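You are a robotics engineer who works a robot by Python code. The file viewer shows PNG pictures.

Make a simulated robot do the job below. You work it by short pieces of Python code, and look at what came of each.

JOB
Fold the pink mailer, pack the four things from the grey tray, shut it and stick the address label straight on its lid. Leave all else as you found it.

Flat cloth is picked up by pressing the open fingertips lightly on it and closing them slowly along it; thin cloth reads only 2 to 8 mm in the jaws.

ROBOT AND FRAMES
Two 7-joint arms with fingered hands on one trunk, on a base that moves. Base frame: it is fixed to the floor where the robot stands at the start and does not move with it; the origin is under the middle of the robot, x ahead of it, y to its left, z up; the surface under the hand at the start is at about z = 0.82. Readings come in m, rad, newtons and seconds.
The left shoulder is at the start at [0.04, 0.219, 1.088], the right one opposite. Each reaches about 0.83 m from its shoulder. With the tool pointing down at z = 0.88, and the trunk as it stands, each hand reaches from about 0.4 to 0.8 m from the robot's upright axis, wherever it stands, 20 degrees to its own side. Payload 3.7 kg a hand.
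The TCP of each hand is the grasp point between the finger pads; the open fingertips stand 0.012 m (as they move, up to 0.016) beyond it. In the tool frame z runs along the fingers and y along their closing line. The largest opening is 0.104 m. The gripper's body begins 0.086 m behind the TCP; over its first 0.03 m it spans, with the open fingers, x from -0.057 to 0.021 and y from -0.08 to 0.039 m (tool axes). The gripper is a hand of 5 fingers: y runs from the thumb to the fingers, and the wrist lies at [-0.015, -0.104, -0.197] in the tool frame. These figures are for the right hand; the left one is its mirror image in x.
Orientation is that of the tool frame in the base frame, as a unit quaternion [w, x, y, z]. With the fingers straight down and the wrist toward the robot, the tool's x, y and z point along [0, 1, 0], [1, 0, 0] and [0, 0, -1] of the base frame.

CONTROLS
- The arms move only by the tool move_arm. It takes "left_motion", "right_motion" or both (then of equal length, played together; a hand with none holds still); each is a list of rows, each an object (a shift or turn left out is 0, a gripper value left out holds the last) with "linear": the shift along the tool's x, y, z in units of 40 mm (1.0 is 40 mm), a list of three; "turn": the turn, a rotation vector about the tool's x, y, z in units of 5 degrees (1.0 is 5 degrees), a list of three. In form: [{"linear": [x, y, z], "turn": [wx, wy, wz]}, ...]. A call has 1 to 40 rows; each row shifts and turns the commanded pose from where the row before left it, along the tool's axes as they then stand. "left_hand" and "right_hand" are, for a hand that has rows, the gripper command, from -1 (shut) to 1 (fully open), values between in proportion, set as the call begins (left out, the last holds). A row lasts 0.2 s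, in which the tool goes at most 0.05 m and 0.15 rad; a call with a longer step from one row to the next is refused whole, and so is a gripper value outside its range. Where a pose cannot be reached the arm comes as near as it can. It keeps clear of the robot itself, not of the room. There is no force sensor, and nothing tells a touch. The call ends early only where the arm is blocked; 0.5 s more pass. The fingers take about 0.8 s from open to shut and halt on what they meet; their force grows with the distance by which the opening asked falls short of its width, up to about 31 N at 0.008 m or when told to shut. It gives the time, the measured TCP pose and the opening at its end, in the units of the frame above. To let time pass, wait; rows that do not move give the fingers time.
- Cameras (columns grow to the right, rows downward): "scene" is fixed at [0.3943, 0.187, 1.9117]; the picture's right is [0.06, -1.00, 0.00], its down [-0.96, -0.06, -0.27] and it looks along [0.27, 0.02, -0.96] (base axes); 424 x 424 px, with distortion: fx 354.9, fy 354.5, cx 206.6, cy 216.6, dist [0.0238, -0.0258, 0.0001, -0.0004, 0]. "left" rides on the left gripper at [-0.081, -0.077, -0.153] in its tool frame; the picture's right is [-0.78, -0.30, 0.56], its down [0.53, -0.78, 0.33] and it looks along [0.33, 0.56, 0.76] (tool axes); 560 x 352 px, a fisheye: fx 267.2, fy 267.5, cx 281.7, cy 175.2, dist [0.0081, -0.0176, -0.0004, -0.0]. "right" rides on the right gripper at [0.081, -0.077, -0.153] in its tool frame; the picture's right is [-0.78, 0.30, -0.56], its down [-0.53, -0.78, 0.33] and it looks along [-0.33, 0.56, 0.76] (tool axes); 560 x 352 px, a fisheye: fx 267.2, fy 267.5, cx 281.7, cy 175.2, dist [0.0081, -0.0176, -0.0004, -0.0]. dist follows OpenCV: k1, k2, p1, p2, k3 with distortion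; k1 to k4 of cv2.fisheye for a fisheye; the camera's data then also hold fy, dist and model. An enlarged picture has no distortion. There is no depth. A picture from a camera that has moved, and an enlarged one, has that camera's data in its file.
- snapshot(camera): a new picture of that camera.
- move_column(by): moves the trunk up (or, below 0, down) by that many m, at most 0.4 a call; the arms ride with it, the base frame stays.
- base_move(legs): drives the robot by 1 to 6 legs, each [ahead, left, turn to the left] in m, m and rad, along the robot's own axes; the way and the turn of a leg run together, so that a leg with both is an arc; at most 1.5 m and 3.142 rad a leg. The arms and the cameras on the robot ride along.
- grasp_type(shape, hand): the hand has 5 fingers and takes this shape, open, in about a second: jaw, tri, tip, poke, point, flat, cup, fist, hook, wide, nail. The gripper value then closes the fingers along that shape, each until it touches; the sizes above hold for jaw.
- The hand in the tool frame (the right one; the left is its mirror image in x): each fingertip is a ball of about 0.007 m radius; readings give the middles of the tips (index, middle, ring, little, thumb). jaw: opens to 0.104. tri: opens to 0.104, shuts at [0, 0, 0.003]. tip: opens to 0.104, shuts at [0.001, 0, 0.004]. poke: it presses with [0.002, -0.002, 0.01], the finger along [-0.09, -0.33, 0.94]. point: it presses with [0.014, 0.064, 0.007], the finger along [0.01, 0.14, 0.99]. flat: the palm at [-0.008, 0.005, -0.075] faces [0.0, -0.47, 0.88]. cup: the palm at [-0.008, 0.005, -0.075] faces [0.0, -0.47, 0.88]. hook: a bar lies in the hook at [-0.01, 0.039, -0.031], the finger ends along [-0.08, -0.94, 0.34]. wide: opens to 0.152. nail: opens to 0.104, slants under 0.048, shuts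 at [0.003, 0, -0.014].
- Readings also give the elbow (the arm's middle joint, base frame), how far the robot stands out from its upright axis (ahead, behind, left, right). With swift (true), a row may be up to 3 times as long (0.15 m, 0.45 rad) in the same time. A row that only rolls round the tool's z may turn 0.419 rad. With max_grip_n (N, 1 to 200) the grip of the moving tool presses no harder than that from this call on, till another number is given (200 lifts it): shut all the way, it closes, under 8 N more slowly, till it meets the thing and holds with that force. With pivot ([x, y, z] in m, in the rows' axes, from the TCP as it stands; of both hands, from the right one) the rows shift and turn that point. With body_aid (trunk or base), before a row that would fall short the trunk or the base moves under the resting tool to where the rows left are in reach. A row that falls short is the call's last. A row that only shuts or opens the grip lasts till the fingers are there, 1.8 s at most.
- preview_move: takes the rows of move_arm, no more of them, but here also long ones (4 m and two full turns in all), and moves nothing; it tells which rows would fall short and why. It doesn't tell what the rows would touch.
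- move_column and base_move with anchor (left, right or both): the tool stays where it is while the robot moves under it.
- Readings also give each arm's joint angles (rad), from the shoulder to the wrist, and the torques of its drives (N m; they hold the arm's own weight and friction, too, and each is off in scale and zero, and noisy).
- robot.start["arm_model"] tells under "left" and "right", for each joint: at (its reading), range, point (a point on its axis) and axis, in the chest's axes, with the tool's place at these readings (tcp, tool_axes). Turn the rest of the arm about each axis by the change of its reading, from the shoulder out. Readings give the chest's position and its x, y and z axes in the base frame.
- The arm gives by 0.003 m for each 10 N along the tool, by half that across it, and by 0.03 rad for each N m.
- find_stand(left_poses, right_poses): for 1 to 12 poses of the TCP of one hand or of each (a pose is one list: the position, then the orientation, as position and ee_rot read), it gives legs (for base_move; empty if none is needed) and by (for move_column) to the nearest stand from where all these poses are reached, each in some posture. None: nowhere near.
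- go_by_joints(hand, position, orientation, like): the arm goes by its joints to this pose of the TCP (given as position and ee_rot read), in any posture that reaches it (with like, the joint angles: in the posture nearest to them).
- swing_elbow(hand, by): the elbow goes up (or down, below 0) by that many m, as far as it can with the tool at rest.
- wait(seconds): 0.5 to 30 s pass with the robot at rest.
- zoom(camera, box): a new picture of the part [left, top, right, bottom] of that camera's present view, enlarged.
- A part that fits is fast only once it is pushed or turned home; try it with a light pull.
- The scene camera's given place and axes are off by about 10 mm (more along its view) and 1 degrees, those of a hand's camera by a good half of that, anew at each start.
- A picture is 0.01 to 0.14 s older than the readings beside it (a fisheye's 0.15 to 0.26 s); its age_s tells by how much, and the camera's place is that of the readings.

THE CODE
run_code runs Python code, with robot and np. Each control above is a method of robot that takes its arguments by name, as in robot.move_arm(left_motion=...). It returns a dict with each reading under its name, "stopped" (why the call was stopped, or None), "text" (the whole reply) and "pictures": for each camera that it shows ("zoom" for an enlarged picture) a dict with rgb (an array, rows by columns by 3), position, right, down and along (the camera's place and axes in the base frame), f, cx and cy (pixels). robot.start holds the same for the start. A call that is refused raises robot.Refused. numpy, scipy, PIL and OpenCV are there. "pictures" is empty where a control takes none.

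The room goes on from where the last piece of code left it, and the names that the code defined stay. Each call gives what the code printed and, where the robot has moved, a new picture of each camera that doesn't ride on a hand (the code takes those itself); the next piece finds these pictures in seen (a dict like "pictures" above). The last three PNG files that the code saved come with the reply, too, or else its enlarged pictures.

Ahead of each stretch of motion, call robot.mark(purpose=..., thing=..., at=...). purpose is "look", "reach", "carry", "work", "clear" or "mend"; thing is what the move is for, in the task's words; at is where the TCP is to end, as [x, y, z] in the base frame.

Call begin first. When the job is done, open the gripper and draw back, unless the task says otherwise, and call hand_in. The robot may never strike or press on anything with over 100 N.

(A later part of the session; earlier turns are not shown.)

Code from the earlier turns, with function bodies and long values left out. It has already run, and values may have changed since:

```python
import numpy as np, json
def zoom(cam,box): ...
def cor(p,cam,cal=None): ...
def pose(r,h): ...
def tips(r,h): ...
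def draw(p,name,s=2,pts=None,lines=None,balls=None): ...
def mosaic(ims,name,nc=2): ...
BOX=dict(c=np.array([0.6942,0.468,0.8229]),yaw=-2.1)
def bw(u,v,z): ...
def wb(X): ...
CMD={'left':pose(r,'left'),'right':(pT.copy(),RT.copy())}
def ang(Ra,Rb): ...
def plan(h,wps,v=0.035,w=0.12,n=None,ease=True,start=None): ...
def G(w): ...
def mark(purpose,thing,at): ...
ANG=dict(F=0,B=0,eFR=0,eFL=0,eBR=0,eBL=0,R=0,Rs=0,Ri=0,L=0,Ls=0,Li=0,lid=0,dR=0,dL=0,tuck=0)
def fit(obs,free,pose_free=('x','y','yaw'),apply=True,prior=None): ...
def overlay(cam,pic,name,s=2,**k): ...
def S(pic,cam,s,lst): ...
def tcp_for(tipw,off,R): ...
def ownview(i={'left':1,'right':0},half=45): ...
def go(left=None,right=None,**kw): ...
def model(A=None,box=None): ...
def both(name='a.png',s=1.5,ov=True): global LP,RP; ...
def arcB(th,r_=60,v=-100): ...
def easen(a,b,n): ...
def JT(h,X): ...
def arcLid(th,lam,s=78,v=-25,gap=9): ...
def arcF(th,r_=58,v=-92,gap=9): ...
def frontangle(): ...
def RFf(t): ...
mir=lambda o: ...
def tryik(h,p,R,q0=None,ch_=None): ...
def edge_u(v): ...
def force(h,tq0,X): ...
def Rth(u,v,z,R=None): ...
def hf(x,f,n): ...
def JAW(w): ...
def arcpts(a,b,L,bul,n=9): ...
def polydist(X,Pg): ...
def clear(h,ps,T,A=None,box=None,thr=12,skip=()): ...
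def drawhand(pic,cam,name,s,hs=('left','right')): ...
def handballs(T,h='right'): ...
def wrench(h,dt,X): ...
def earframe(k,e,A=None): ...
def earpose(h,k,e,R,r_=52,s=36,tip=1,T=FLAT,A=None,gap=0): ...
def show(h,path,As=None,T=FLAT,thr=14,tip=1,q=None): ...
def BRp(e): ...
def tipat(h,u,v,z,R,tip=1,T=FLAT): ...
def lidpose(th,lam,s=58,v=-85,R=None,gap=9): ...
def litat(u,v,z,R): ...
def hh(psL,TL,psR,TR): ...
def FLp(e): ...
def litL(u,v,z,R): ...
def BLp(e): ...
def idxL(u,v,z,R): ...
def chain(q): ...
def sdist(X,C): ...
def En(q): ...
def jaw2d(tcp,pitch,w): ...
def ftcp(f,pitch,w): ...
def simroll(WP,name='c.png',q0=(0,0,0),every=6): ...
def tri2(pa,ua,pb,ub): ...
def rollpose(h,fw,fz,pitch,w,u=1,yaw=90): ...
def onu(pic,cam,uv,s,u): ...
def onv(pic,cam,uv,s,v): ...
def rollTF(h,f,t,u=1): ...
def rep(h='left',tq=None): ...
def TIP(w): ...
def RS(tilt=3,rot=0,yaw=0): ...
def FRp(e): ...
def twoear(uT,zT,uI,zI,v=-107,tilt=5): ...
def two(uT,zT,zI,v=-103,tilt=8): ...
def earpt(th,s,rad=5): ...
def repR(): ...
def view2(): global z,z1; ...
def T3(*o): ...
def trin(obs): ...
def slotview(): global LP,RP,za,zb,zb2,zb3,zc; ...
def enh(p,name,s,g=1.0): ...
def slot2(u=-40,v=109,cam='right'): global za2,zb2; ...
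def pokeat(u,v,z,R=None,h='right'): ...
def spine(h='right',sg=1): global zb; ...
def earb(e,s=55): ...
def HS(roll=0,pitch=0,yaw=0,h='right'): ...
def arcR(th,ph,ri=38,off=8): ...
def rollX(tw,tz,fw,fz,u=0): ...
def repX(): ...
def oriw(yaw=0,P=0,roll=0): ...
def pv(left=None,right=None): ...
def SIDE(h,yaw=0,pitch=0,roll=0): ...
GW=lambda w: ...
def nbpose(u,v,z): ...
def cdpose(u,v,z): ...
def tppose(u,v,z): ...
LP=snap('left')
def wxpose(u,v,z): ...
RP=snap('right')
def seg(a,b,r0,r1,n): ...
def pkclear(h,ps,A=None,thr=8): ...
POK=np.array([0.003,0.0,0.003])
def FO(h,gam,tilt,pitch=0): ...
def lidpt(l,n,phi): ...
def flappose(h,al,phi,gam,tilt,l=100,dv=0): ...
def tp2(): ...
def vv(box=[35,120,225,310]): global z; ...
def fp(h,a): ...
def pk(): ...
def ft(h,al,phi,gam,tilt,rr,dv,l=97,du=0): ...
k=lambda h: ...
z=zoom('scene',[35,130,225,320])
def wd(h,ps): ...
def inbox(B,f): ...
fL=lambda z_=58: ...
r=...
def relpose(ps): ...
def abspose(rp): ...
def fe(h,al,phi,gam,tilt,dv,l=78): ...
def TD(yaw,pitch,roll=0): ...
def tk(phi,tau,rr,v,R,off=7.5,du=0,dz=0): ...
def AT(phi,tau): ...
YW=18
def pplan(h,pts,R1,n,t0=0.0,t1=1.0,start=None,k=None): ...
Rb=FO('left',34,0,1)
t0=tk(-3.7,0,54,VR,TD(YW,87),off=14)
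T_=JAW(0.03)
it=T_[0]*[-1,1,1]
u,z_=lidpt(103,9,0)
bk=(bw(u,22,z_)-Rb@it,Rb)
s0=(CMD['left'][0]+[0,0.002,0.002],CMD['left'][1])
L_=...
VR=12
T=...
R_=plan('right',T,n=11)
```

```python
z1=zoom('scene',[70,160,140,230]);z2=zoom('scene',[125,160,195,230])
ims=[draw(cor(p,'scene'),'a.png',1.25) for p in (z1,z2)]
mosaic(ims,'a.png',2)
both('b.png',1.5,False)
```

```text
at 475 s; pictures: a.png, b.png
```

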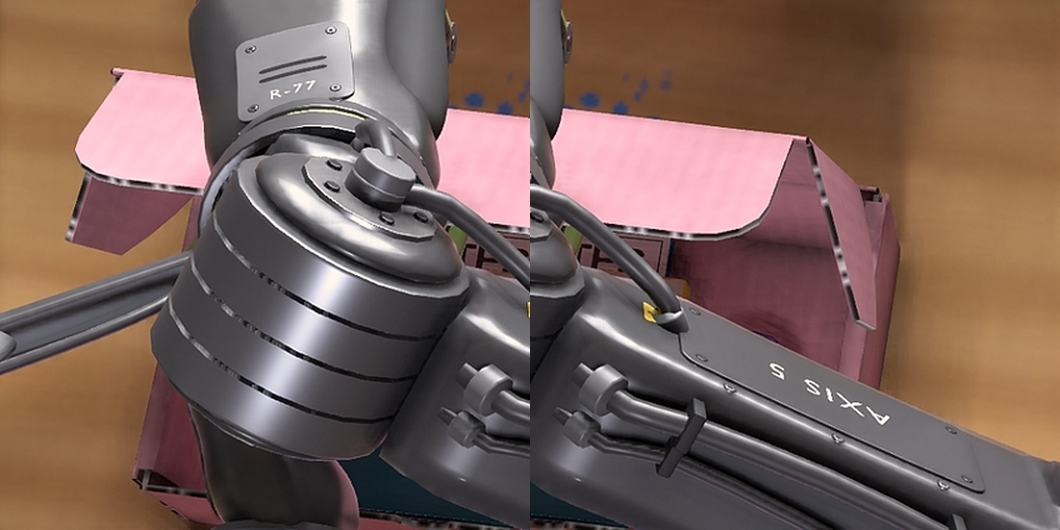

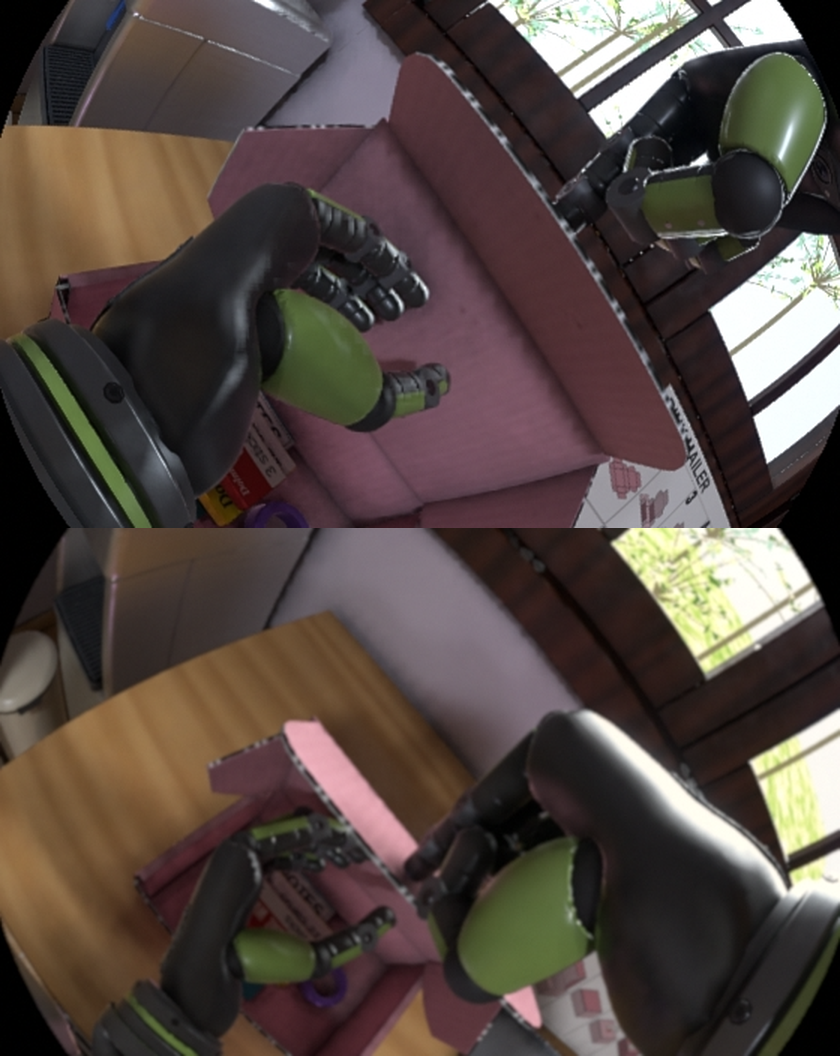

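```python
obs=S(z1,'scene',1.25,[((113,70),'lid',2),((69,239),'dL',5),((141,486),'F',2),((160,187),'tuck',(3,4))])+S(z2,'scene',1.25,[((808-530,138),'lid',1),((859-530,323),'dR',5),((878-530,189),'B',1),((700-530,236),'tuck',(3,4))])
obs+=S(LP,'left',1.5,[((245,128),'dL',5),((208,200),'dL',4),((612,457),'lid',1),((60,288),'F',2),((520,165),'tuck',(3,4)),((620,315),'tuck',(3,4))])+S(RP,'right',1.5,[((318,717-528),'lid',2),((209,765-528),'dL',5),((136,879-528),'F',2),((340,818-528),'tuck',(3,4))])
ANG.update(lid=12,tuck=45)
fit(obs,['lid','dR','dL','tuck'],('x','y','yaw','tilt','z'),apply=False)
fit(obs,['lid','dR','dL','tuck'])
vv([45,115,235,305]);pk()
def lidco(X):
    u,v,z_=wb(X);t=np.radians(ANG['B']);f=np.radians(ANG['lid']+ANG['B']-90);du=75+72.5*np.cos(t)-u;dz=z_-72.5*np.sin(t)
    l=du*np.sin(f)+dz*np.cos(f);n=du*np.cos(f)-dz*np.sin(f);a=np.radians(ANG['tuck'])
    return dict(l=round(l,1),n=round(n,1),v=round(v,1),r=round((l-144.3)*np.cos(a)+n*np.sin(a),1),off=round((l-144.3)*np.sin(a)-n*np.cos(a),1))
print(lidco(np.array(tips(r,'right'))[0]),lidco(np.array(tips(r,'left'))[0]),clear('left',pose(r,'left'),JAW(0.028),thr=20))
```

```text
{'lid': 10.5, 'dR': 69.6, 'dL': 73.1, 'tuck': 40.8} {'c': array([0.7149, 0.4248, 0.8207]), 'yaw': np.float64(-3.6715514760904484), 'tilt': np.float64(-1.8232513539099209)} rms 1.47
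{'lid': 12.1, 'dR': 70.4, 'dL': 72.7, 'tuck': 41.2} {'c': array([0.7121, 0.4242, 0.8233]), 'yaw': np.float64(-3.425861933395543)} rms 1.58
left cmd [ 29.3   4.8 172.5] meas [ 27.5   5.  171. ] tip [ 38.7  21.6 173.9]
right cmd [  2.3  10.8 244. ] meas [  1.7  12.1 247.1] tip [  1.9  10.8 247.3]
{'l': np.float64(186.6), 'n': np.float64(29.0), 'v': np.float64(10.8), 'r': np.float64(50.9), 'off': np.float64(6.1)} {'l': np.float64(106.7), 'n': np.float64(10.2), 'v': np.float64(21.6), 'r': np.float64(-21.6), 'off': np.float64(-32.5)} lid/idxT:2
at 475 s; pictures: a.png, b.png
```

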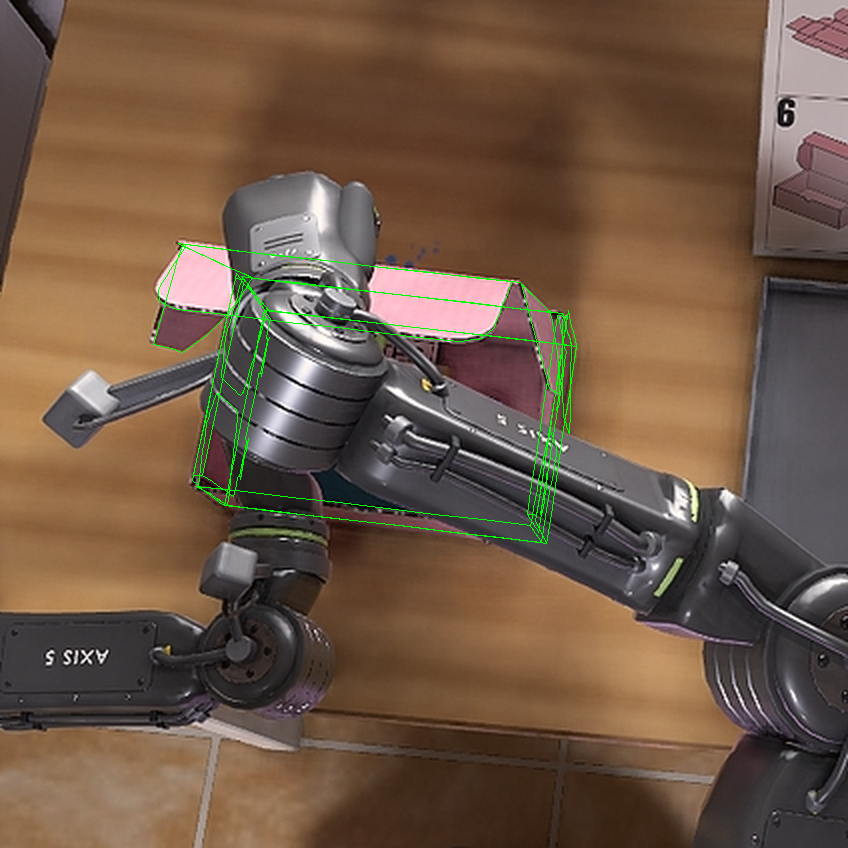

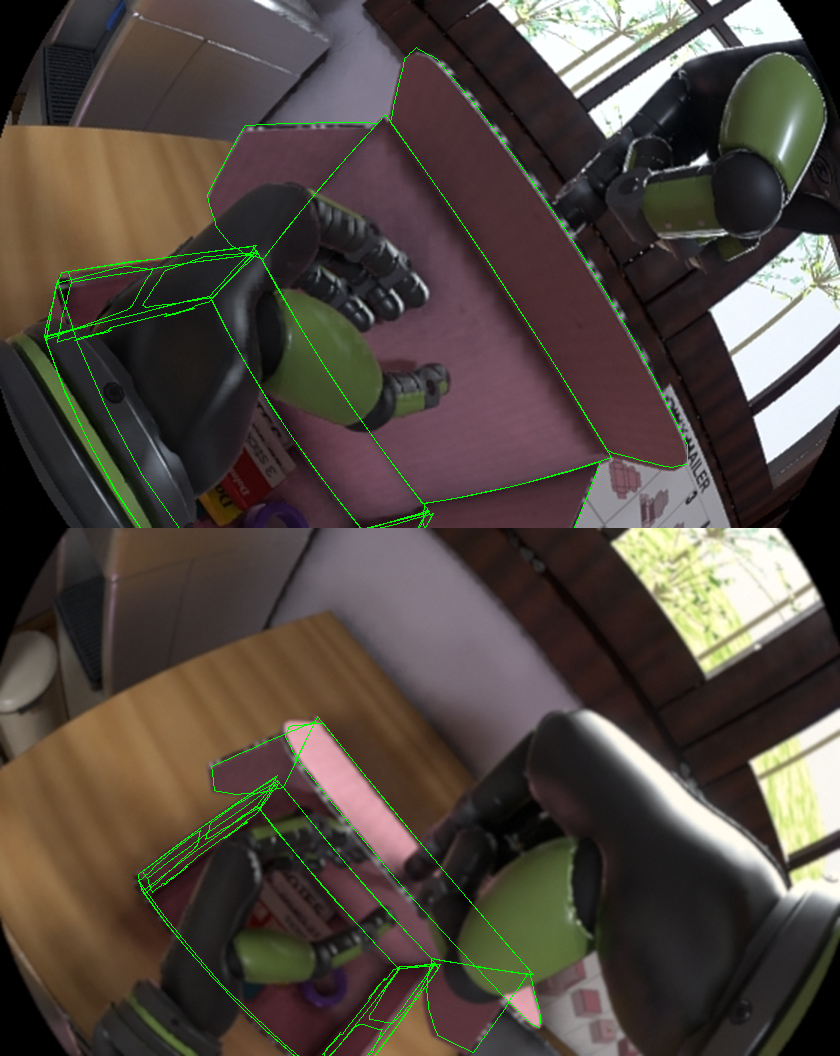

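```python
za=zoom('right',[125,150,215,240]);zb=zoom('left',[230,292,350,352]);zc=zoom('scene',[152,172,186,206])
ims=[draw(cor(za,'right'),'a.png',1.4),overlay('right',za,'a.png',1.4),draw(cor(zb,'left'),'a.png',1.0),draw(cor(zc,'scene'),'a.png',1.25)]
mosaic(ims,'a.png',2)
M=model();print({k:np.round([wb(p) for p in M[k]],1).tolist() for k in('L','Ls','Li')})
```

```text
{'L': [[-75.5, 117.0, 0.0], [-75.5, 117.0, 73.0], [75.5, 117.0, 73.0], [75.5, 117.0, 0.0]], 'Ls': [[-71.3, 117.0, 73.0], [-71.3, 110.5, 73.6], [71.3, 110.5, 73.6], [71.3, 117.0, 73.0]], 'Li': [[-71.3, 110.5, 73.6], [-68.3, 110.5, 3.1], [-54.0, 110.5, 3.1], [-52.0, 110.5, -0.7], [-27.0, 110.5, -0.7], [-25.0, 110.5, 3.1], [25.0, 110.5, 3.1], [27.0, 110.5, -0.7], [52.0, 110.5, -0.7], [54.0, 110.5, 3.1], [68.3, 110.5, 3.1], [71.3, 110.5, 73.6]]}
at 475 s; pictures: a.png
```

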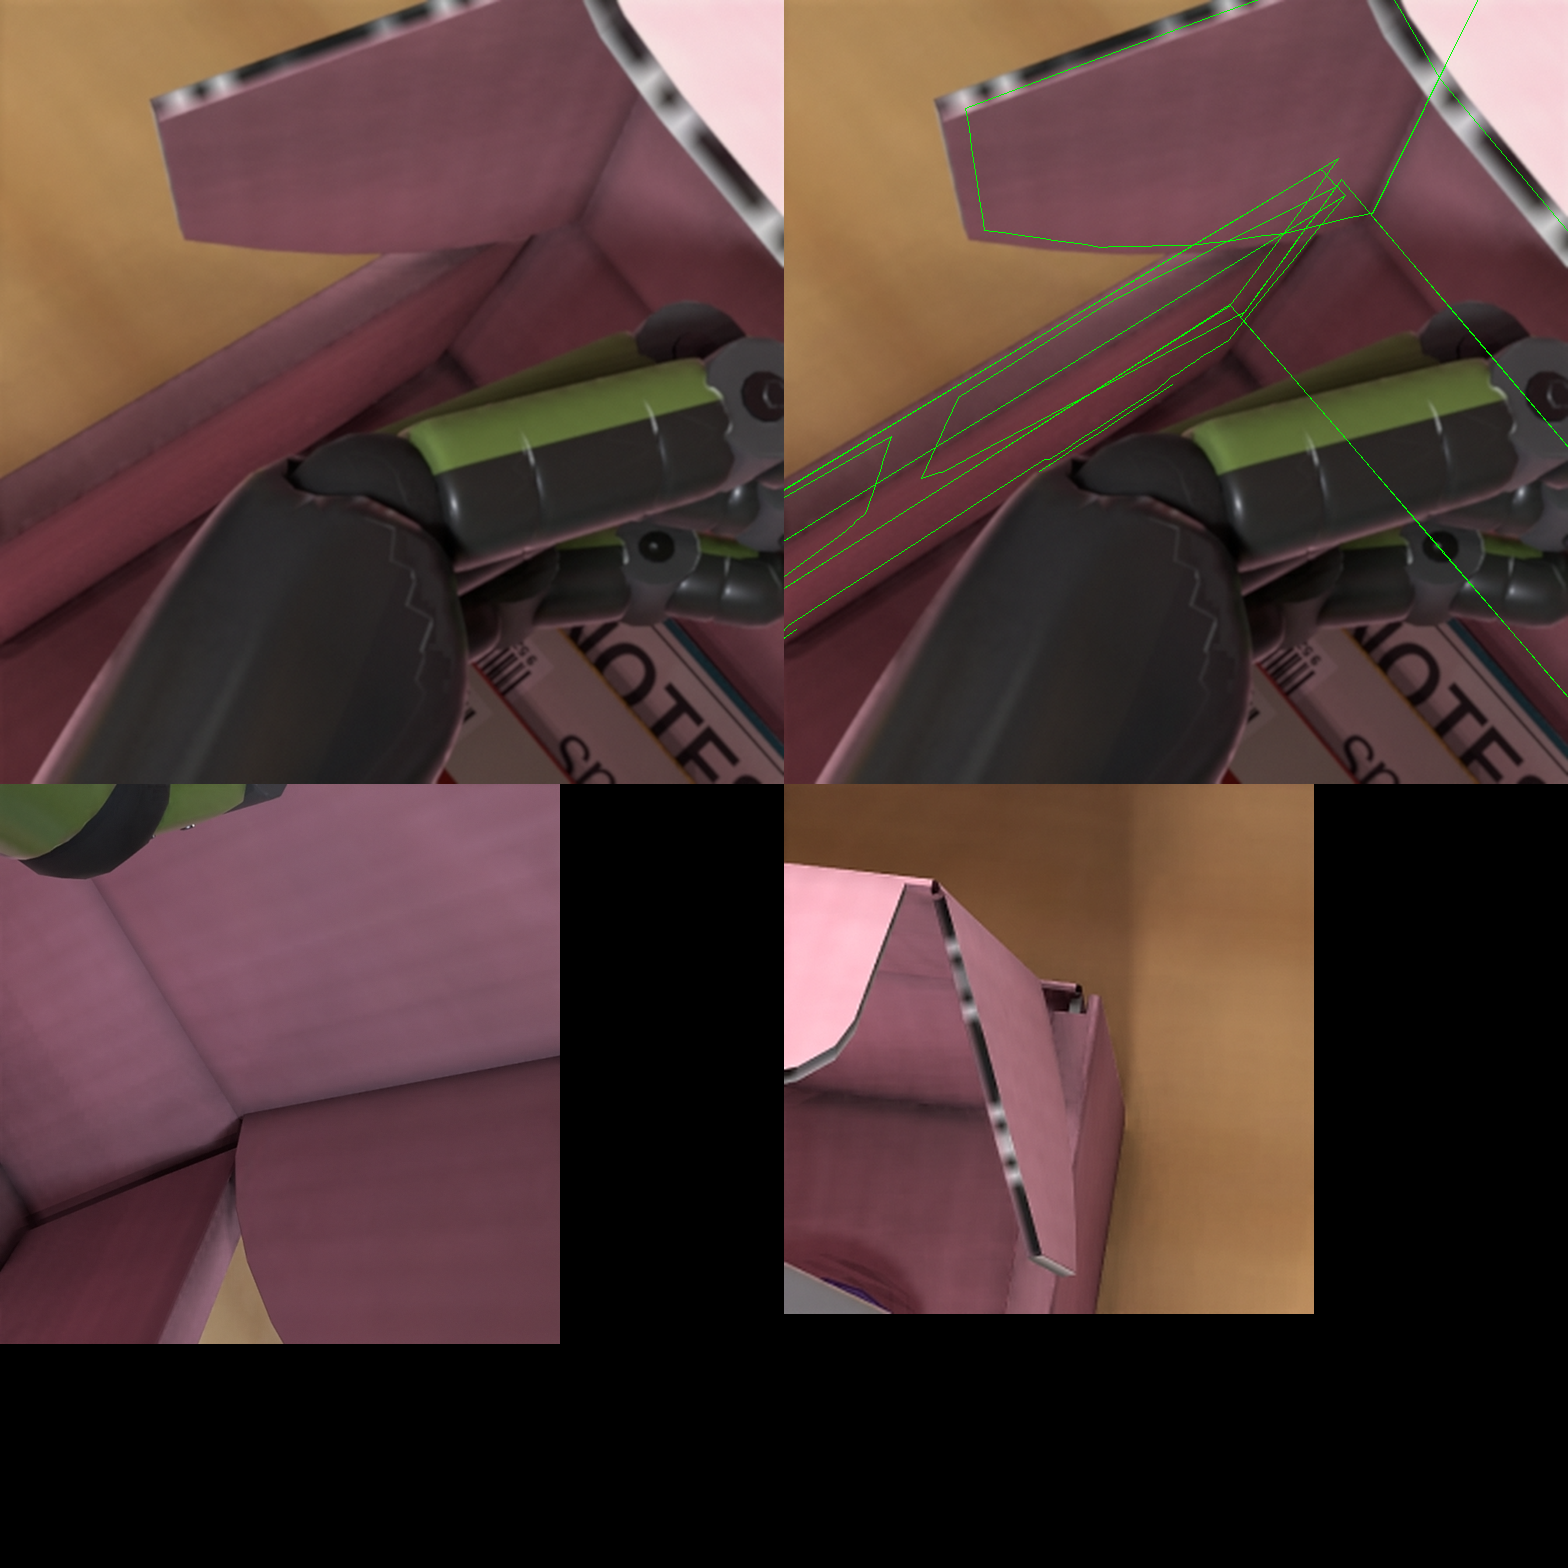

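```python
M=model(dict(lid=-1.3,dL=0));E=np.array([wb(p) for p in M['dL'][:5]]);E=np.c_[E[:,2]-72.5,E[:,1]-105];print(np.round(E,1).tolist())
def fpnt(l,d,al,ph):
    a=np.radians(al);f=np.radians(ph);n=d*np.sin(a)-0.8*np.cos(a);v=105+d*np.cos(a)+0.8*np.sin(a)
    return np.array([-l*np.sin(f)-n*np.cos(f),v,72.5+l*np.cos(f)-n*np.sin(f)])
for VW,ZW in ((109.5,74.4),(108.5,75)):
  print('wall',VW,ZW)
  for al in (66,70,73,76,79,82,85,87):
    ds=np.linspace(0,63.5,255);ls=np.interp(ds,E[:,1],E[:,0])
    for ph in np.arange(5,70,0.1):
        P=np.array([fpnt(l,d,al,ph) for l,d in zip(ls,ds)]);m=(P[:,1]>=VW)&(P[:,1]<118)&(P[:,2]<=ZW)
        if m.any(): break
    i=np.where(m)[0][np.argmin(P[m,2])];i=min(i,253);t=P[i+1]-P[i]
    nrm=np.cross([1,0,0],t);nrm*=np.sign(nrm[2]);nrm/=np.linalg.norm(nrm)
    if P[i,1]>VW+0.15: nrm=np.array([0,0,1.])
    Jp=(fpnt(ls[i],ds[i],al,ph+0.01)-P[i])/np.radians(0.01);Ja=(fpnt(ls[i],ds[i],al+0.01,ph)-P[i])/np.radians(0.01)
    out=[]
    for mu in (0.2,0.4,0.6):
        da=-(nrm@Jp)/(nrm@Ja);sl=Jp+Ja*da;f=nrm-mu*sl/np.linalg.norm(sl)
        out.append(round(float(-(f@Jp)/(f@Ja)),2) if (f@Ja)>0 and da>0 else 'stuck')
    print(al,'phi',round(ph,1),'depth',round(ds[i],1),'normal',np.round(nrm,2),'lid moment / flap moment',out)
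```

```text
[[2.0, 0.0], [7.0, 16.0], [18.0, 32.0], [36.0, 48.0], [63.5, 63.5]]
wall 109.5 74.4
66 phi 19.2 depth 16.0 normal [0. 0. 1.] lid moment / flap moment ['stuck', 'stuck', 'stuck']
70 phi 18.7 depth 16.0 normal [0. 0. 1.] lid moment / flap moment ['stuck', 'stuck', 'stuck']
73 phi 18.3 depth 16.0 normal [0. 0. 1.] lid moment / flap moment ['stuck', 'stuck', 'stuck']
76 phi 18.1 depth 16.0 normal [ 0.   -0.82  0.57] lid moment / flap moment [1.26, 1.99, 3.28]
79 phi 21.2 depth 19.5 normal [ 0.   -0.83  0.55] lid moment / flap moment [1.23, 1.89, 3.01]
82 phi 25.0 depth 26.8 normal [ 0.   -0.83  0.56] lid moment / flap moment [1.26, 1.91, 2.98]
85 phi 33.1 depth 42.5 normal [ 0.   -0.98  0.21] lid moment / flap moment [0.55, 0.87, 1.22]
Traceback (most recent call last):
  File "code256", line 13, in <module>
    i=np.where(m)[0][np.argmin(P[m,2])];i=min(i,253);t=P[i+1]-P[i]
                     ~~~~~~~~~^^^^^^^^
ValueError: attempt to get argmin of an empty sequence
at 475 s; pictures: none, as the robot has not moved
```

```python
T=[tk(14.5,58,51,12,TD(YW,82),off=4),tk(15,78,51,12,TD(YW,73),off=3.5)]
print([np.round(wb(p+R@POK),1) for p,R in T],clear('left',pose(r,'left'),JAW(0.028),AT(15,78),thr=20))
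R_=plan('right',T,n=6)
print(pv(None,R_))
mark('work','fold the tuck flap of the pink mailer',T[-1][0])
go(None,R_)
ANG.update(tuck=75,lid=14)
vv([45,115,235,305]);pk()
```

```text
[array([-10.2,  12. , 231.3]), array([-15.1,  12. , 212.7])] lid/idxT:-1 tuck/th:16
every row is in reach
t 476.7
left box [ 25.3   7.7 169.9] err mm [-1.4  1.4  0.4] deg [-0.1 -0.  -0.3] w 0.0298 q [ 1.08  0.49 -1.4   2.03 -0.41 -1.57  3.  ] tq [16.28, 0.46, 4.61, 1.62, -1.22, 0.3, -0.12]
right box [-16.4  10.  217. ] err mm [-1.3  1.1  1.4] deg [ 0.3 -0.2 -0.2] w 0.0001 q [ 1.56  0.25 -1.18  1.8   0.77 -1.56  1.1 ] tq [13.14, 0.25, 4.96, -0.17, -0.18, 0.19, 0.13]
left cmd [ 29.3   4.8 172.5] meas [ 27.9   6.1 172.9] tip [ 40.4  26.5 175.8]
right cmd [-15.1  12.  212.7] meas [-16.4  13.1 214.1] tip [-18.4  12.3 214.6]
at 477 s; pictures: scene, a.png, b.png
```

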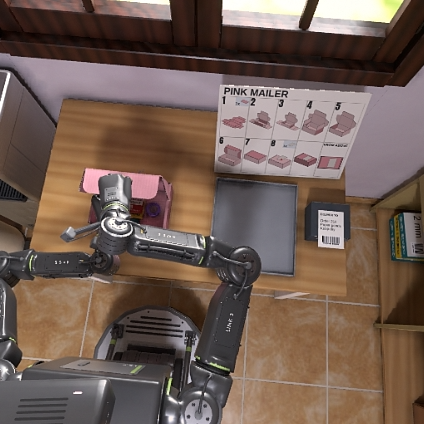

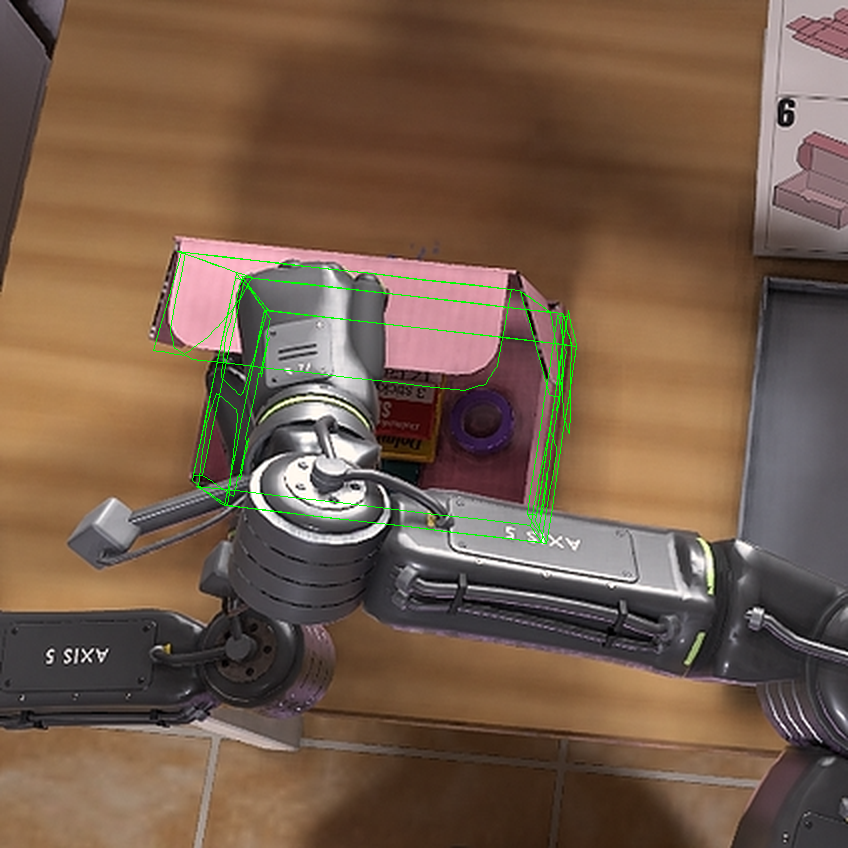

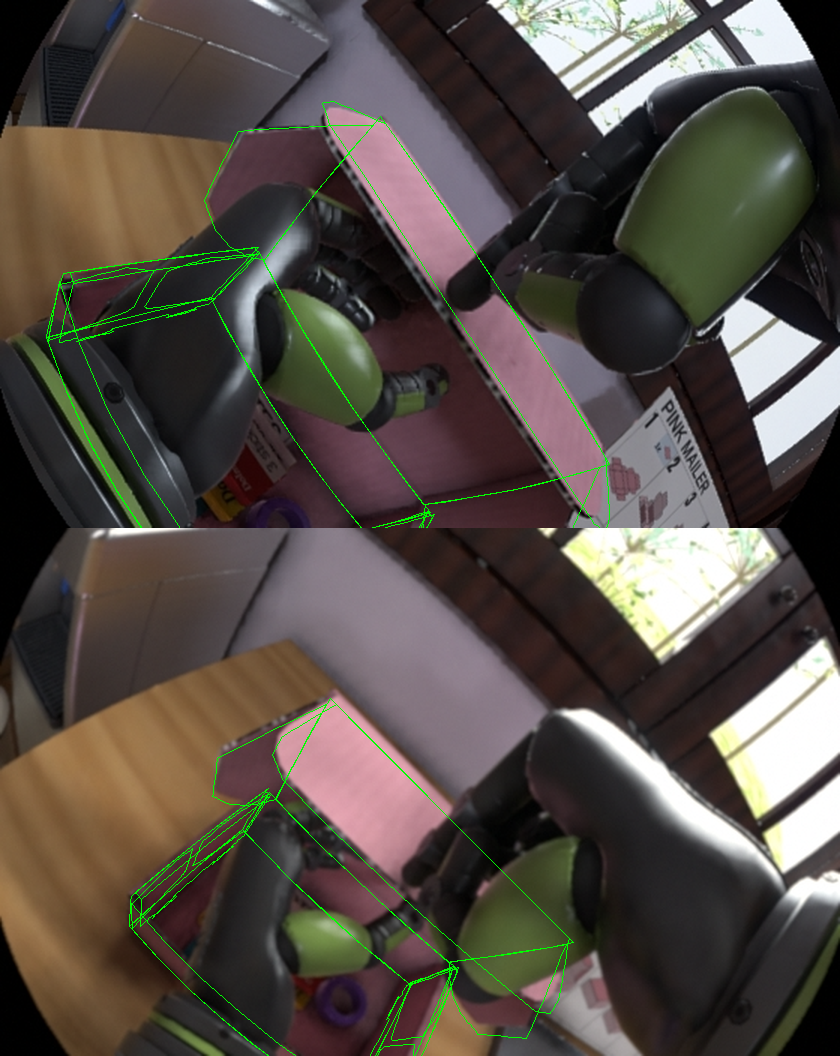

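```python
obs=S(z,'scene',2,[((176,237),'lid',2),((517,271),'lid',1),((152,338),'dL',5),((194,479),'F',2),((430,373),'tuck',(3,4)),((215,351),'tuck',(3,4)),((563,305),'B',1)])
obs+=S(LP,'left',1.5,[((243,130),'dL',5),((606,458),'lid',1),((62,288),'F',2),((385,235),'tuck',(3,4)),((520,420),'tuck',(3,4))])+S(RP,'right',1.5,[((334,691-528),'lid',2),((222,751-528),'dL',5),((132,911-528),'F',2),((340,838-528),'tuck',(3,4))])
fit(obs,['lid','tuck'])
print(lidco(np.array(tips(r,'right'))[0]),lidco(np.array(tips(r,'left'))[0]),clear('left',pose(r,'left'),JAW(0.028),thr=25));pk()
both('b.png',1.5,True)
```

```text
{'lid': 12.0, 'tuck': 84.1} {'c': array([0.7157, 0.4247, 0.8233]), 'yaw': np.float64(-2.2563007142014095)} rms 2.63
{'l': np.float64(160.2), 'n': np.float64(59.8), 'v': np.float64(12.1), 'r': np.float64(61.1), 'off': np.float64(9.7)} {'l': np.float64(108.8), 'n': np.float64(11.2), 'v': np.float64(25.1), 'r': np.float64(7.5), 'off': np.float64(-36.4)} lid/idxT:4 tuck/th:14
left cmd [ 25.8   3.6 172.5] meas [ 24.5   5.  172.9] tip [ 37.4  25.1 175.8]
right cmd [-18.4  11.7 212.7] meas [-19.7  12.9 214.1] tip [-21.7  12.1 214.6]
at 477 s; pictures: b.png
```

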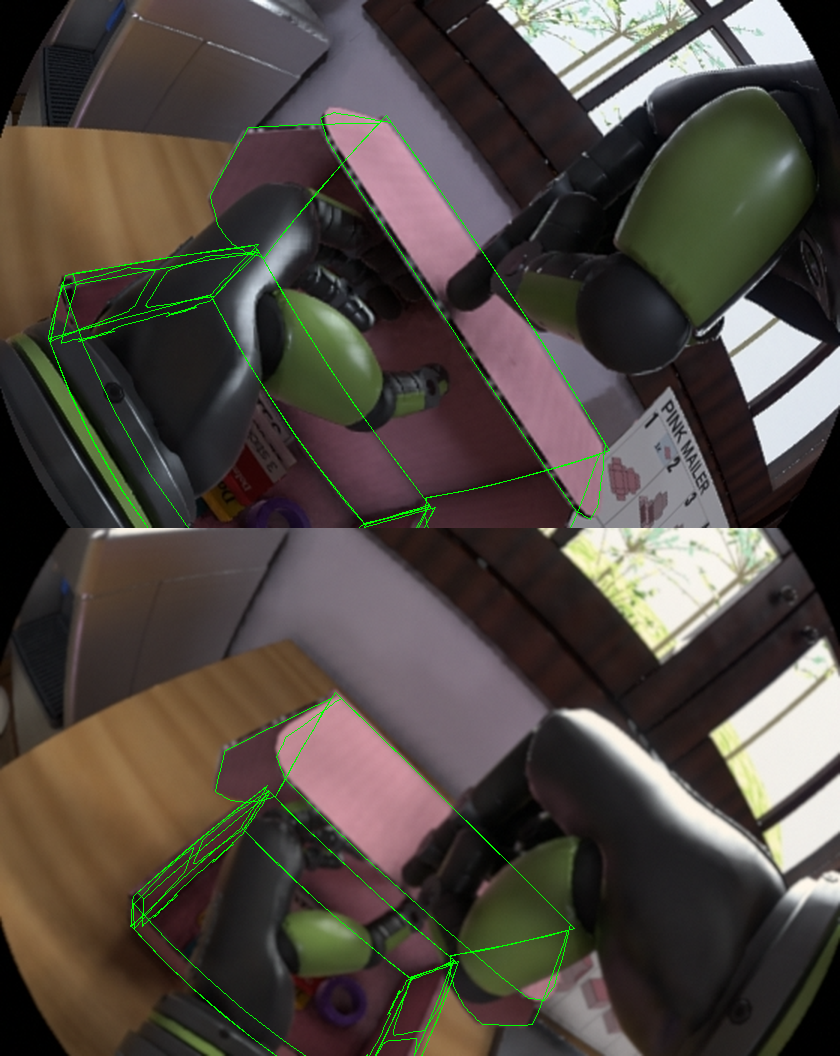

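```python
T_=JAW(0.0)
Rl2=FO('left',48,20,0)
pl=CMD['left'][0];o=bw(0,0,0)
endL=bw(-5,165,165)
L_=pplan('left',[pl+bw(-35,4,-10)-o,pl+bw(-72,22,-14)-o,bw(-55,110,158),bw(-30,155,163),endL],Rl2,13,0.3,1.0)
T=[tk(13,95,57,12,TD(YW,64),off=6),tk(13,108,55,12,TD(YW,54),off=5)]
R_=[CMD['right']]*7+plan('right',T,n=6)
for i,p in enumerate(L_): print(np.round(wb(p[0])),clear('left',p,JAW(0.015),AT(14,84 if i<7 else 105),thr=22),wd('left',p))
print([np.round(wb(p+R@POK),1) for p,R in T],pkclear('right',T[-1],AT(13,108),15))
print(pv(L_,R_))
```

```text
[ 15.   5. 167.] lid/idxT:14 tuck/th:17 0.353
[ -1.   7. 162.]  0.34
[-21.  12. 158.]  0.323
[-44.  21. 156.]  0.301
[-50.  34. 156.]  0.287
[-52.  54. 156.]  0.275
[-53.  78. 157.]  0.264
[-55. 101. 158.]  0.257
[-53. 121. 159.] dL/idxT:20 0.256
[-43. 142. 161.] dL/idxT:21 0.267
[-28. 156. 163.]  0.282
[-14. 163. 164.] dL/thT:21 0.299
[ -5. 165. 165.] dL/thT:21 0.31
[array([-15.2,  12. , 201.2]), array([ -8.8,  12. , 189. ])] tuck/idxT:-3 tuck/idx:11
every row is in reach
at 477 s; pictures: scene
```

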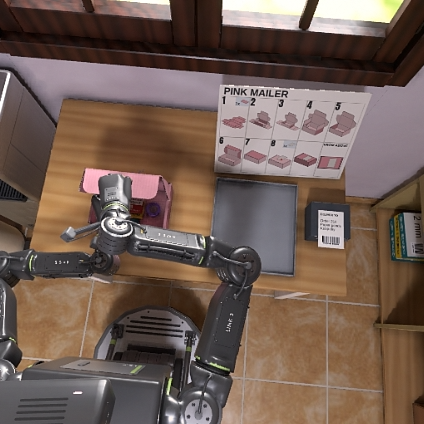

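```python
mark('work','fold the tuck flap of the pink mailer',T[-1][0])
go(L_,R_,lg=-1)
ANG.update(tuck=105,lid=12)
vv([45,115,235,305]);pk()
```

```text
t 479.8
left box [ -4.8 167.  163.2] err mm [ 0.2  2.  -1.8] deg [-0.4 -0.  -0. ] w 0.0 q [ 0.68  1.18 -0.89  2.21 -0.19 -0.73  2.66] tq [10.54, 4.56, 4.97, 2.01, -0.69, 0.18, -0.17]
right box [-12.8  11.7 193. ] err mm [-3.2  3.1  1.5] deg [ 0.1 -0.3  0.3] w 0.0001 q [ 1.41  0.35 -1.31  2.01  0.3  -1.4   1.25] tq [12.75, 0.22, 4.99, -0.28, -0.7, 0.36, 0.18]
left cmd [ -3.  161.9 167.1] meas [ -2.8 163.8 165.3] tip [  2.6 164.5 169.6]
right cmd [ -8.8  12.  189. ] meas [-12.   15.1 190.6] tip [ -7.4  15.1 192.7]
at 480 s; pictures: scene, a.png, b.png
```

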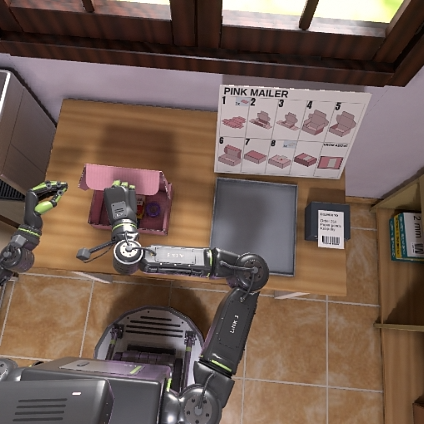

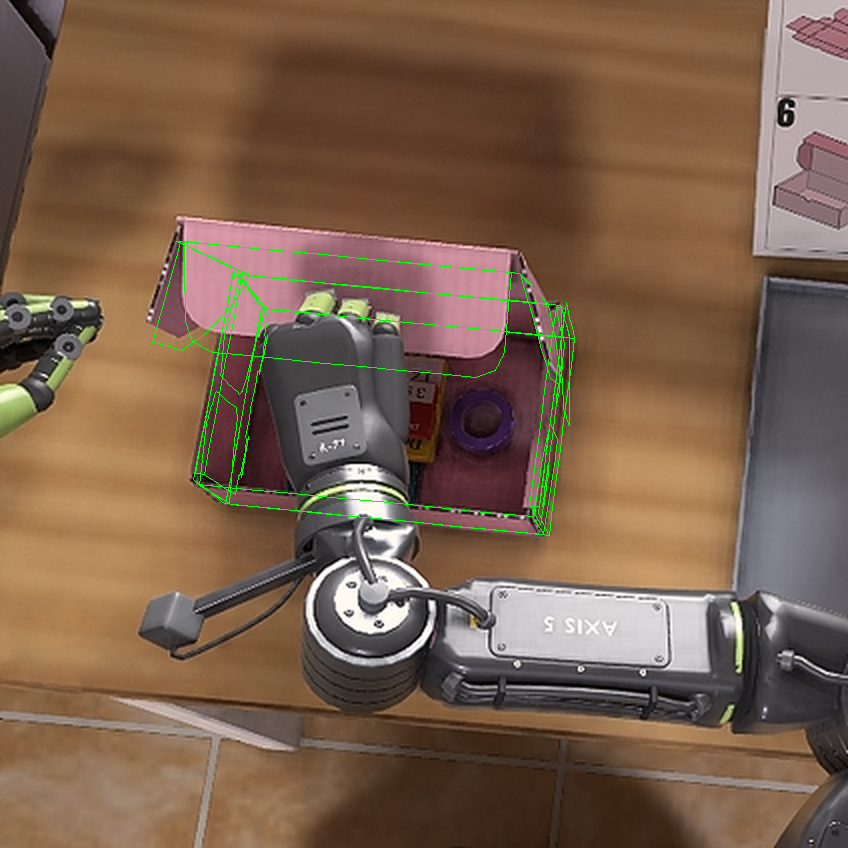

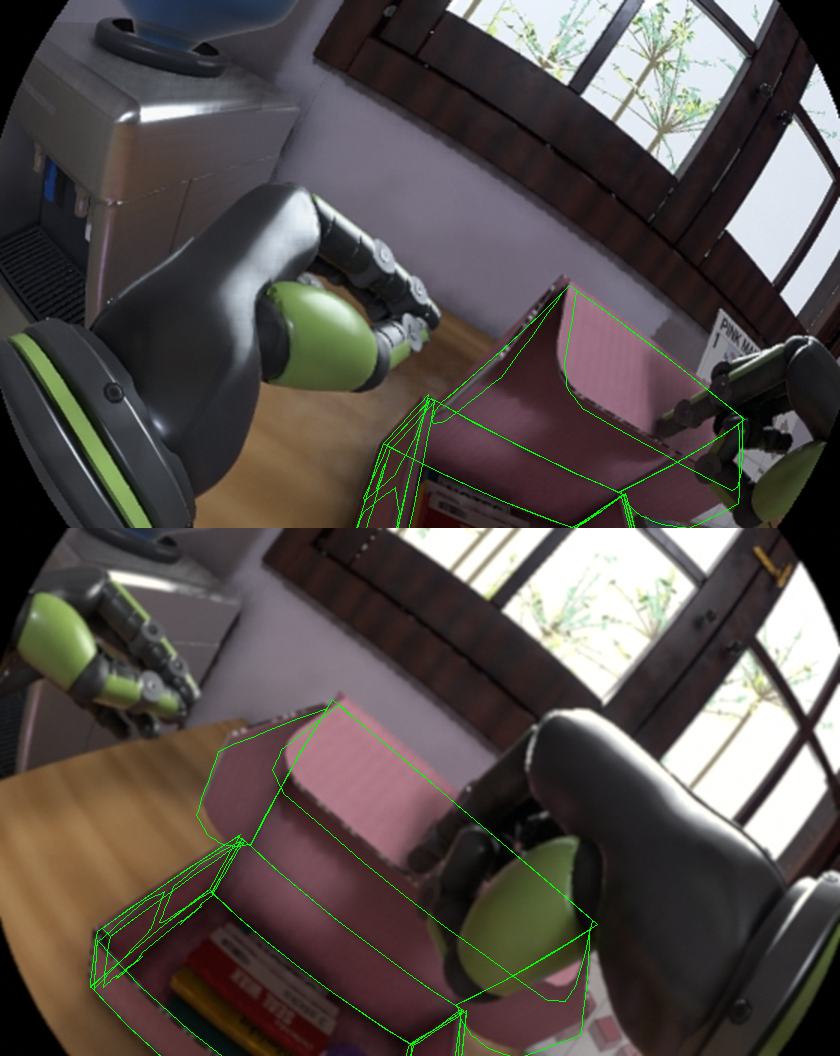

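```python
z1=zoom('scene',[70,155,140,225]);z2=zoom('scene',[120,155,190,225])
ims=[draw(cor(p,'scene'),'a.png',1.25) for p in (z1,z2)]
mosaic(ims,'a.png',2)
both('b.png',1.5,False)
```

```text
at 480 s; pictures: a.png, b.png
```

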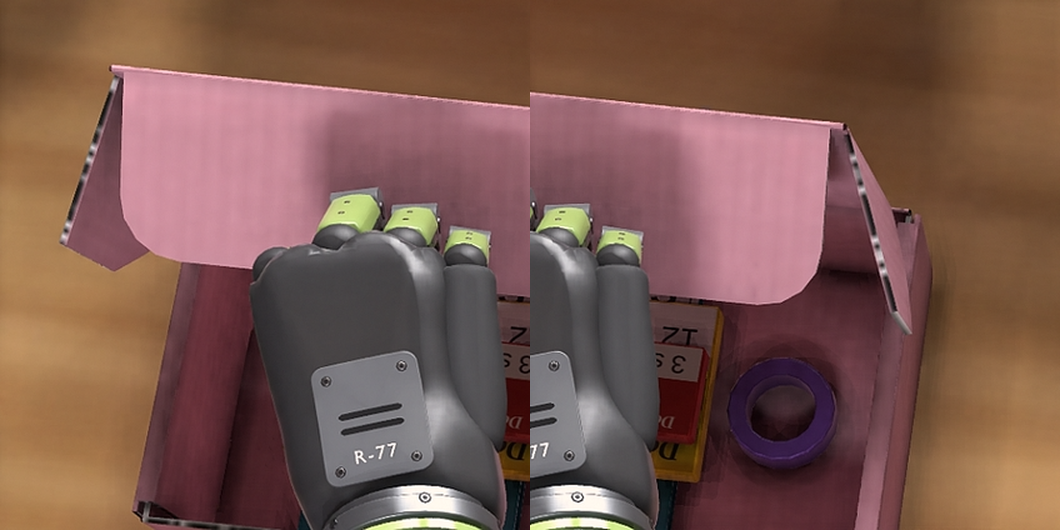

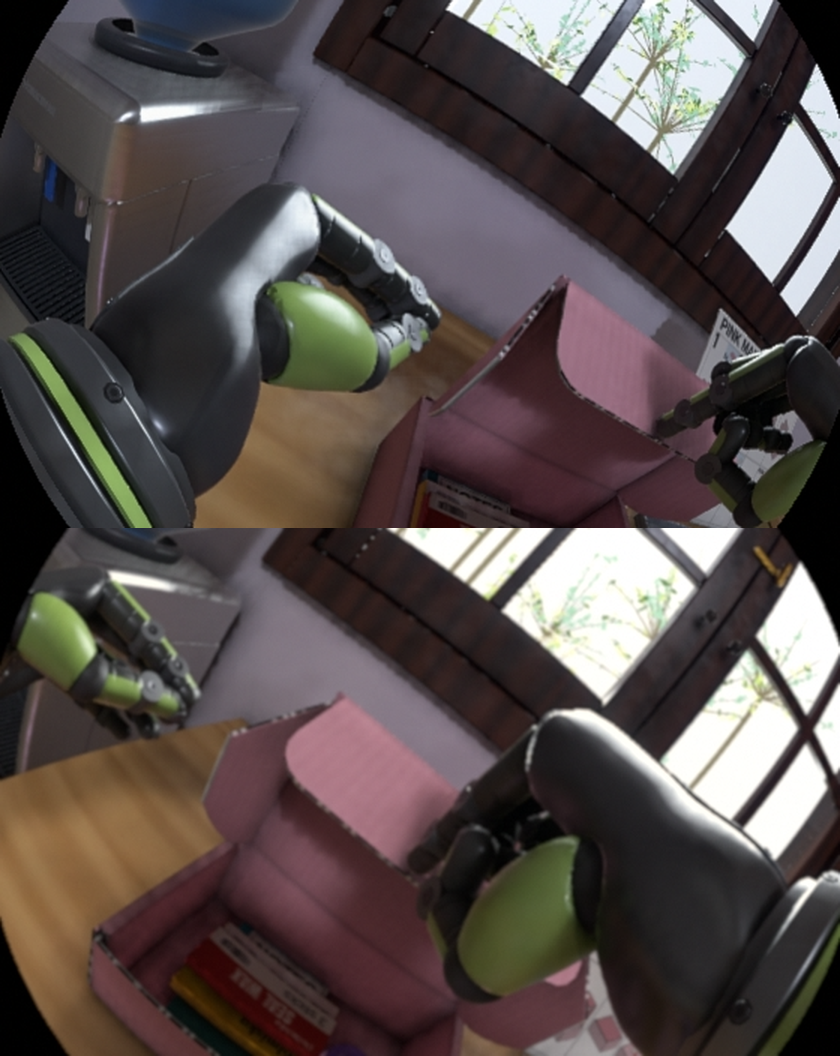

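```python
obs=S(z1,'scene',1.25,[((111,67),'lid',2),((63,243),'dL',5),((114,270),'dL',4),((143,518),'F',2),((200,262),'tuck',(3,4))])+S(z2,'scene',1.25,[((846-530,125),'lid',1),((909-530,332),'dR',5),((910-530,211),'B',1),((730-530,301),'tuck',(3,4))])
obs+=S(LP,'left',1.5,[((563,277),'lid',2),((497,361),'dL',5),((610,412),'tuck',(3,4))])+S(RP,'right',1.5,[((340,694-528),'lid',2),((231,734-528),'dL',5),((203,803-528),'dL',4),((95,935-528),'F',2),((350,832-528),'tuck',(3,4))])
fit(obs,['lid','tuck','dL','dR'])
print(lidco(np.array(tips(r,'right'))[0]));pk()
```

```text
{'lid': 8.0, 'tuck': 111.2, 'dL': 71.4, 'dR': 66.7} {'c': array([0.7167, 0.4263, 0.8233]), 'yaw': np.float64(-2.861973781798364)} rms 2.46
{'l': np.float64(131.9), 'n': np.float64(61.2), 'v': np.float64(13.4), 'r': np.float64(61.5), 'off': np.float64(10.5)}
left cmd [ -5.6 160.2 167.1] meas [ -5.4 162.2 165.3] tip [  0.  162.9 169.6]
right cmd [ -9.8  10.3 189. ] meas [-13.1  13.4 190.6] tip [ -8.4  13.4 192.7]
at 480 s; pictures: none, as the robot has not moved
```

```python
PH=8.0
def stb(h,ph): return ft(h,70,ph,50,22,44,13,l=102)
sR=stb('right',PH);sL=stb('left',PH)
R_=pplan('right',[bw(-26,8,203),bw(-52,-15,205),bw(-58,-95,185),bw(-25,-145,170),sR[0]+sR[1]@POK],sR[1],13,0.12,1.0,k=POK)
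for i,p in enumerate(R_): print(np.round(wb(p[0]+p[1]@POK)),pkclear('right',p,dict(lid=PH-1.3,tuck=[100,85,56][min(i,2)]),16),wd('right',p))
L_=[CMD['left']]*6+plan('left',[sL],n=7)
print(pv(L_,R_),np.round(wb(sL[0])))
PF=[(89,9,52,22),(90,18,54,23),(92,32,55,25),(93,50,55,27)]
for a in PF: print(a,[pkclear(h,ft(h,*a,44,0,l=102),dict(dL=a[0],dR=a[0],lid=a[1]-1.3,tuck=56),14) for h in('left','right')])
L2=plan('left',[ft('left',*a,44,-2,l=102) for a in PF],n=14,start=sL);R2=plan('right',[ft('right',*a,44,-2,l=102) for a in PF],n=14,start=sR)
print(pv(L_+L2,R_+R2))
```

```text
[-16.  10. 196.] tuck/idxT:-1 tuck/idx:11 0.359
[-29.   7. 203.] tuck/idxT:11 tuck/idx:13 0.346
[-48.  -8. 205.]  0.318
[-54. -25. 204.]  0.299
[-57. -46. 200.]  0.283
[-58. -69. 193.]  0.27
[-58. -91. 186.]  0.26
[ -54. -112.  180.]  0.258
[ -41. -134.  174.]  0.266
[ -26. -145.  170.]  0.28
[  -8. -144.  169.] dR/idxT:9 0.297
[  11. -142.  168.] dR/idxT:7 dR/th:15 0.315
[  21. -140.  168.] dR/th:7 dR/idxT:9 0.325
every row is in reach [ 19. 143. 166.]
(89, 9, 52, 22) ['dL/idxT:-1 dL/th:5 dL/idx:12', 'dR/idxT:-1 dR/th:5 dR/idx:12']
(90, 18, 54, 23) ['dL/idxT:-1 dL/th:7 dL/idx:12', 'dR/idxT:-1 dR/th:7 dR/idx:12']
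(92, 32, 55, 25) ['dL/idxT:0 dL/th:9 dL/idx:12', 'dR/idxT:0 dR/th:9 dR/idx:12']
(93, 50, 55, 27) ['dL/idxT:0 dL/th:9 dL/idx:11', 'dR/idxT:0 dR/th:9 dR/idx:11']
every row is in reach
at 480 s; pictures: scene
```

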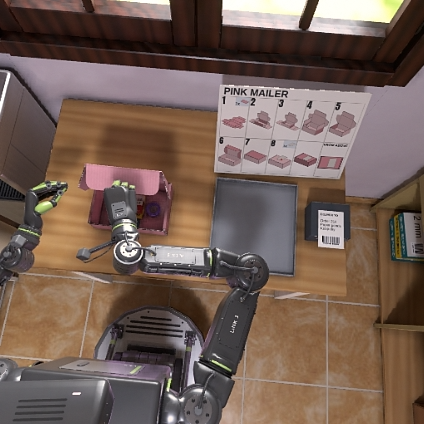

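```python
def stb(h,ph): return ft(h,70,ph,50,22,50,14,l=102)
sR=stb('right',PH);sL=stb('left',PH)
R_=pplan('right',[bw(-26,8,203),bw(-52,-15,205),bw(-58,-95,185),bw(-27,-145,170),sR[0]+sR[1]@POK],sR[1],13,0.12,1.0,k=POK)
L_=[CMD['left']]*7+plan('left',[sL],n=6)
mark('reach','dust flaps of the pink mailer',sR[0])
r=robot.grasp_type(shape='poke',hand='left')
go(L_,R_,lg=-1)
ANG.update(tuck=56,lid=7)
vv([45,115,235,305]);pk()
```

```text
t 484.4
left box [ 13.1 146.8 163.4] err mm [ 0.   0.8 -2. ] deg [-0.2  0.  -0.1] w 0.0 q [ 0.8   1.11 -0.96  2.14 -0.1  -0.7   2.55] tq [11.08, 4.03, 4.77, 2.29, -0.64, 0.2, -0.12]
right box [  13.6 -145.6  164.4] err mm [ 0.5  0.3 -1. ] deg [0.3 0.3 0.4] w 0.0001 q [ 0.75  0.77 -0.9   2.17 -0.13 -1.    2.32] tq [11.25, 3.31, 5.82, 2.64, -1.05, 0.4, 0.15]
left cmd [ 15.  142.7 167.3] meas [ 15.  143.5 165.3] tip [ 15.1 143.9 165. ]
right cmd [  15.  -142.7  167.3] meas [  15.5 -142.3  166.3] tip [  16.2 -143.4  166. ]
at 484 s; pictures: scene, a.png, b.png
```

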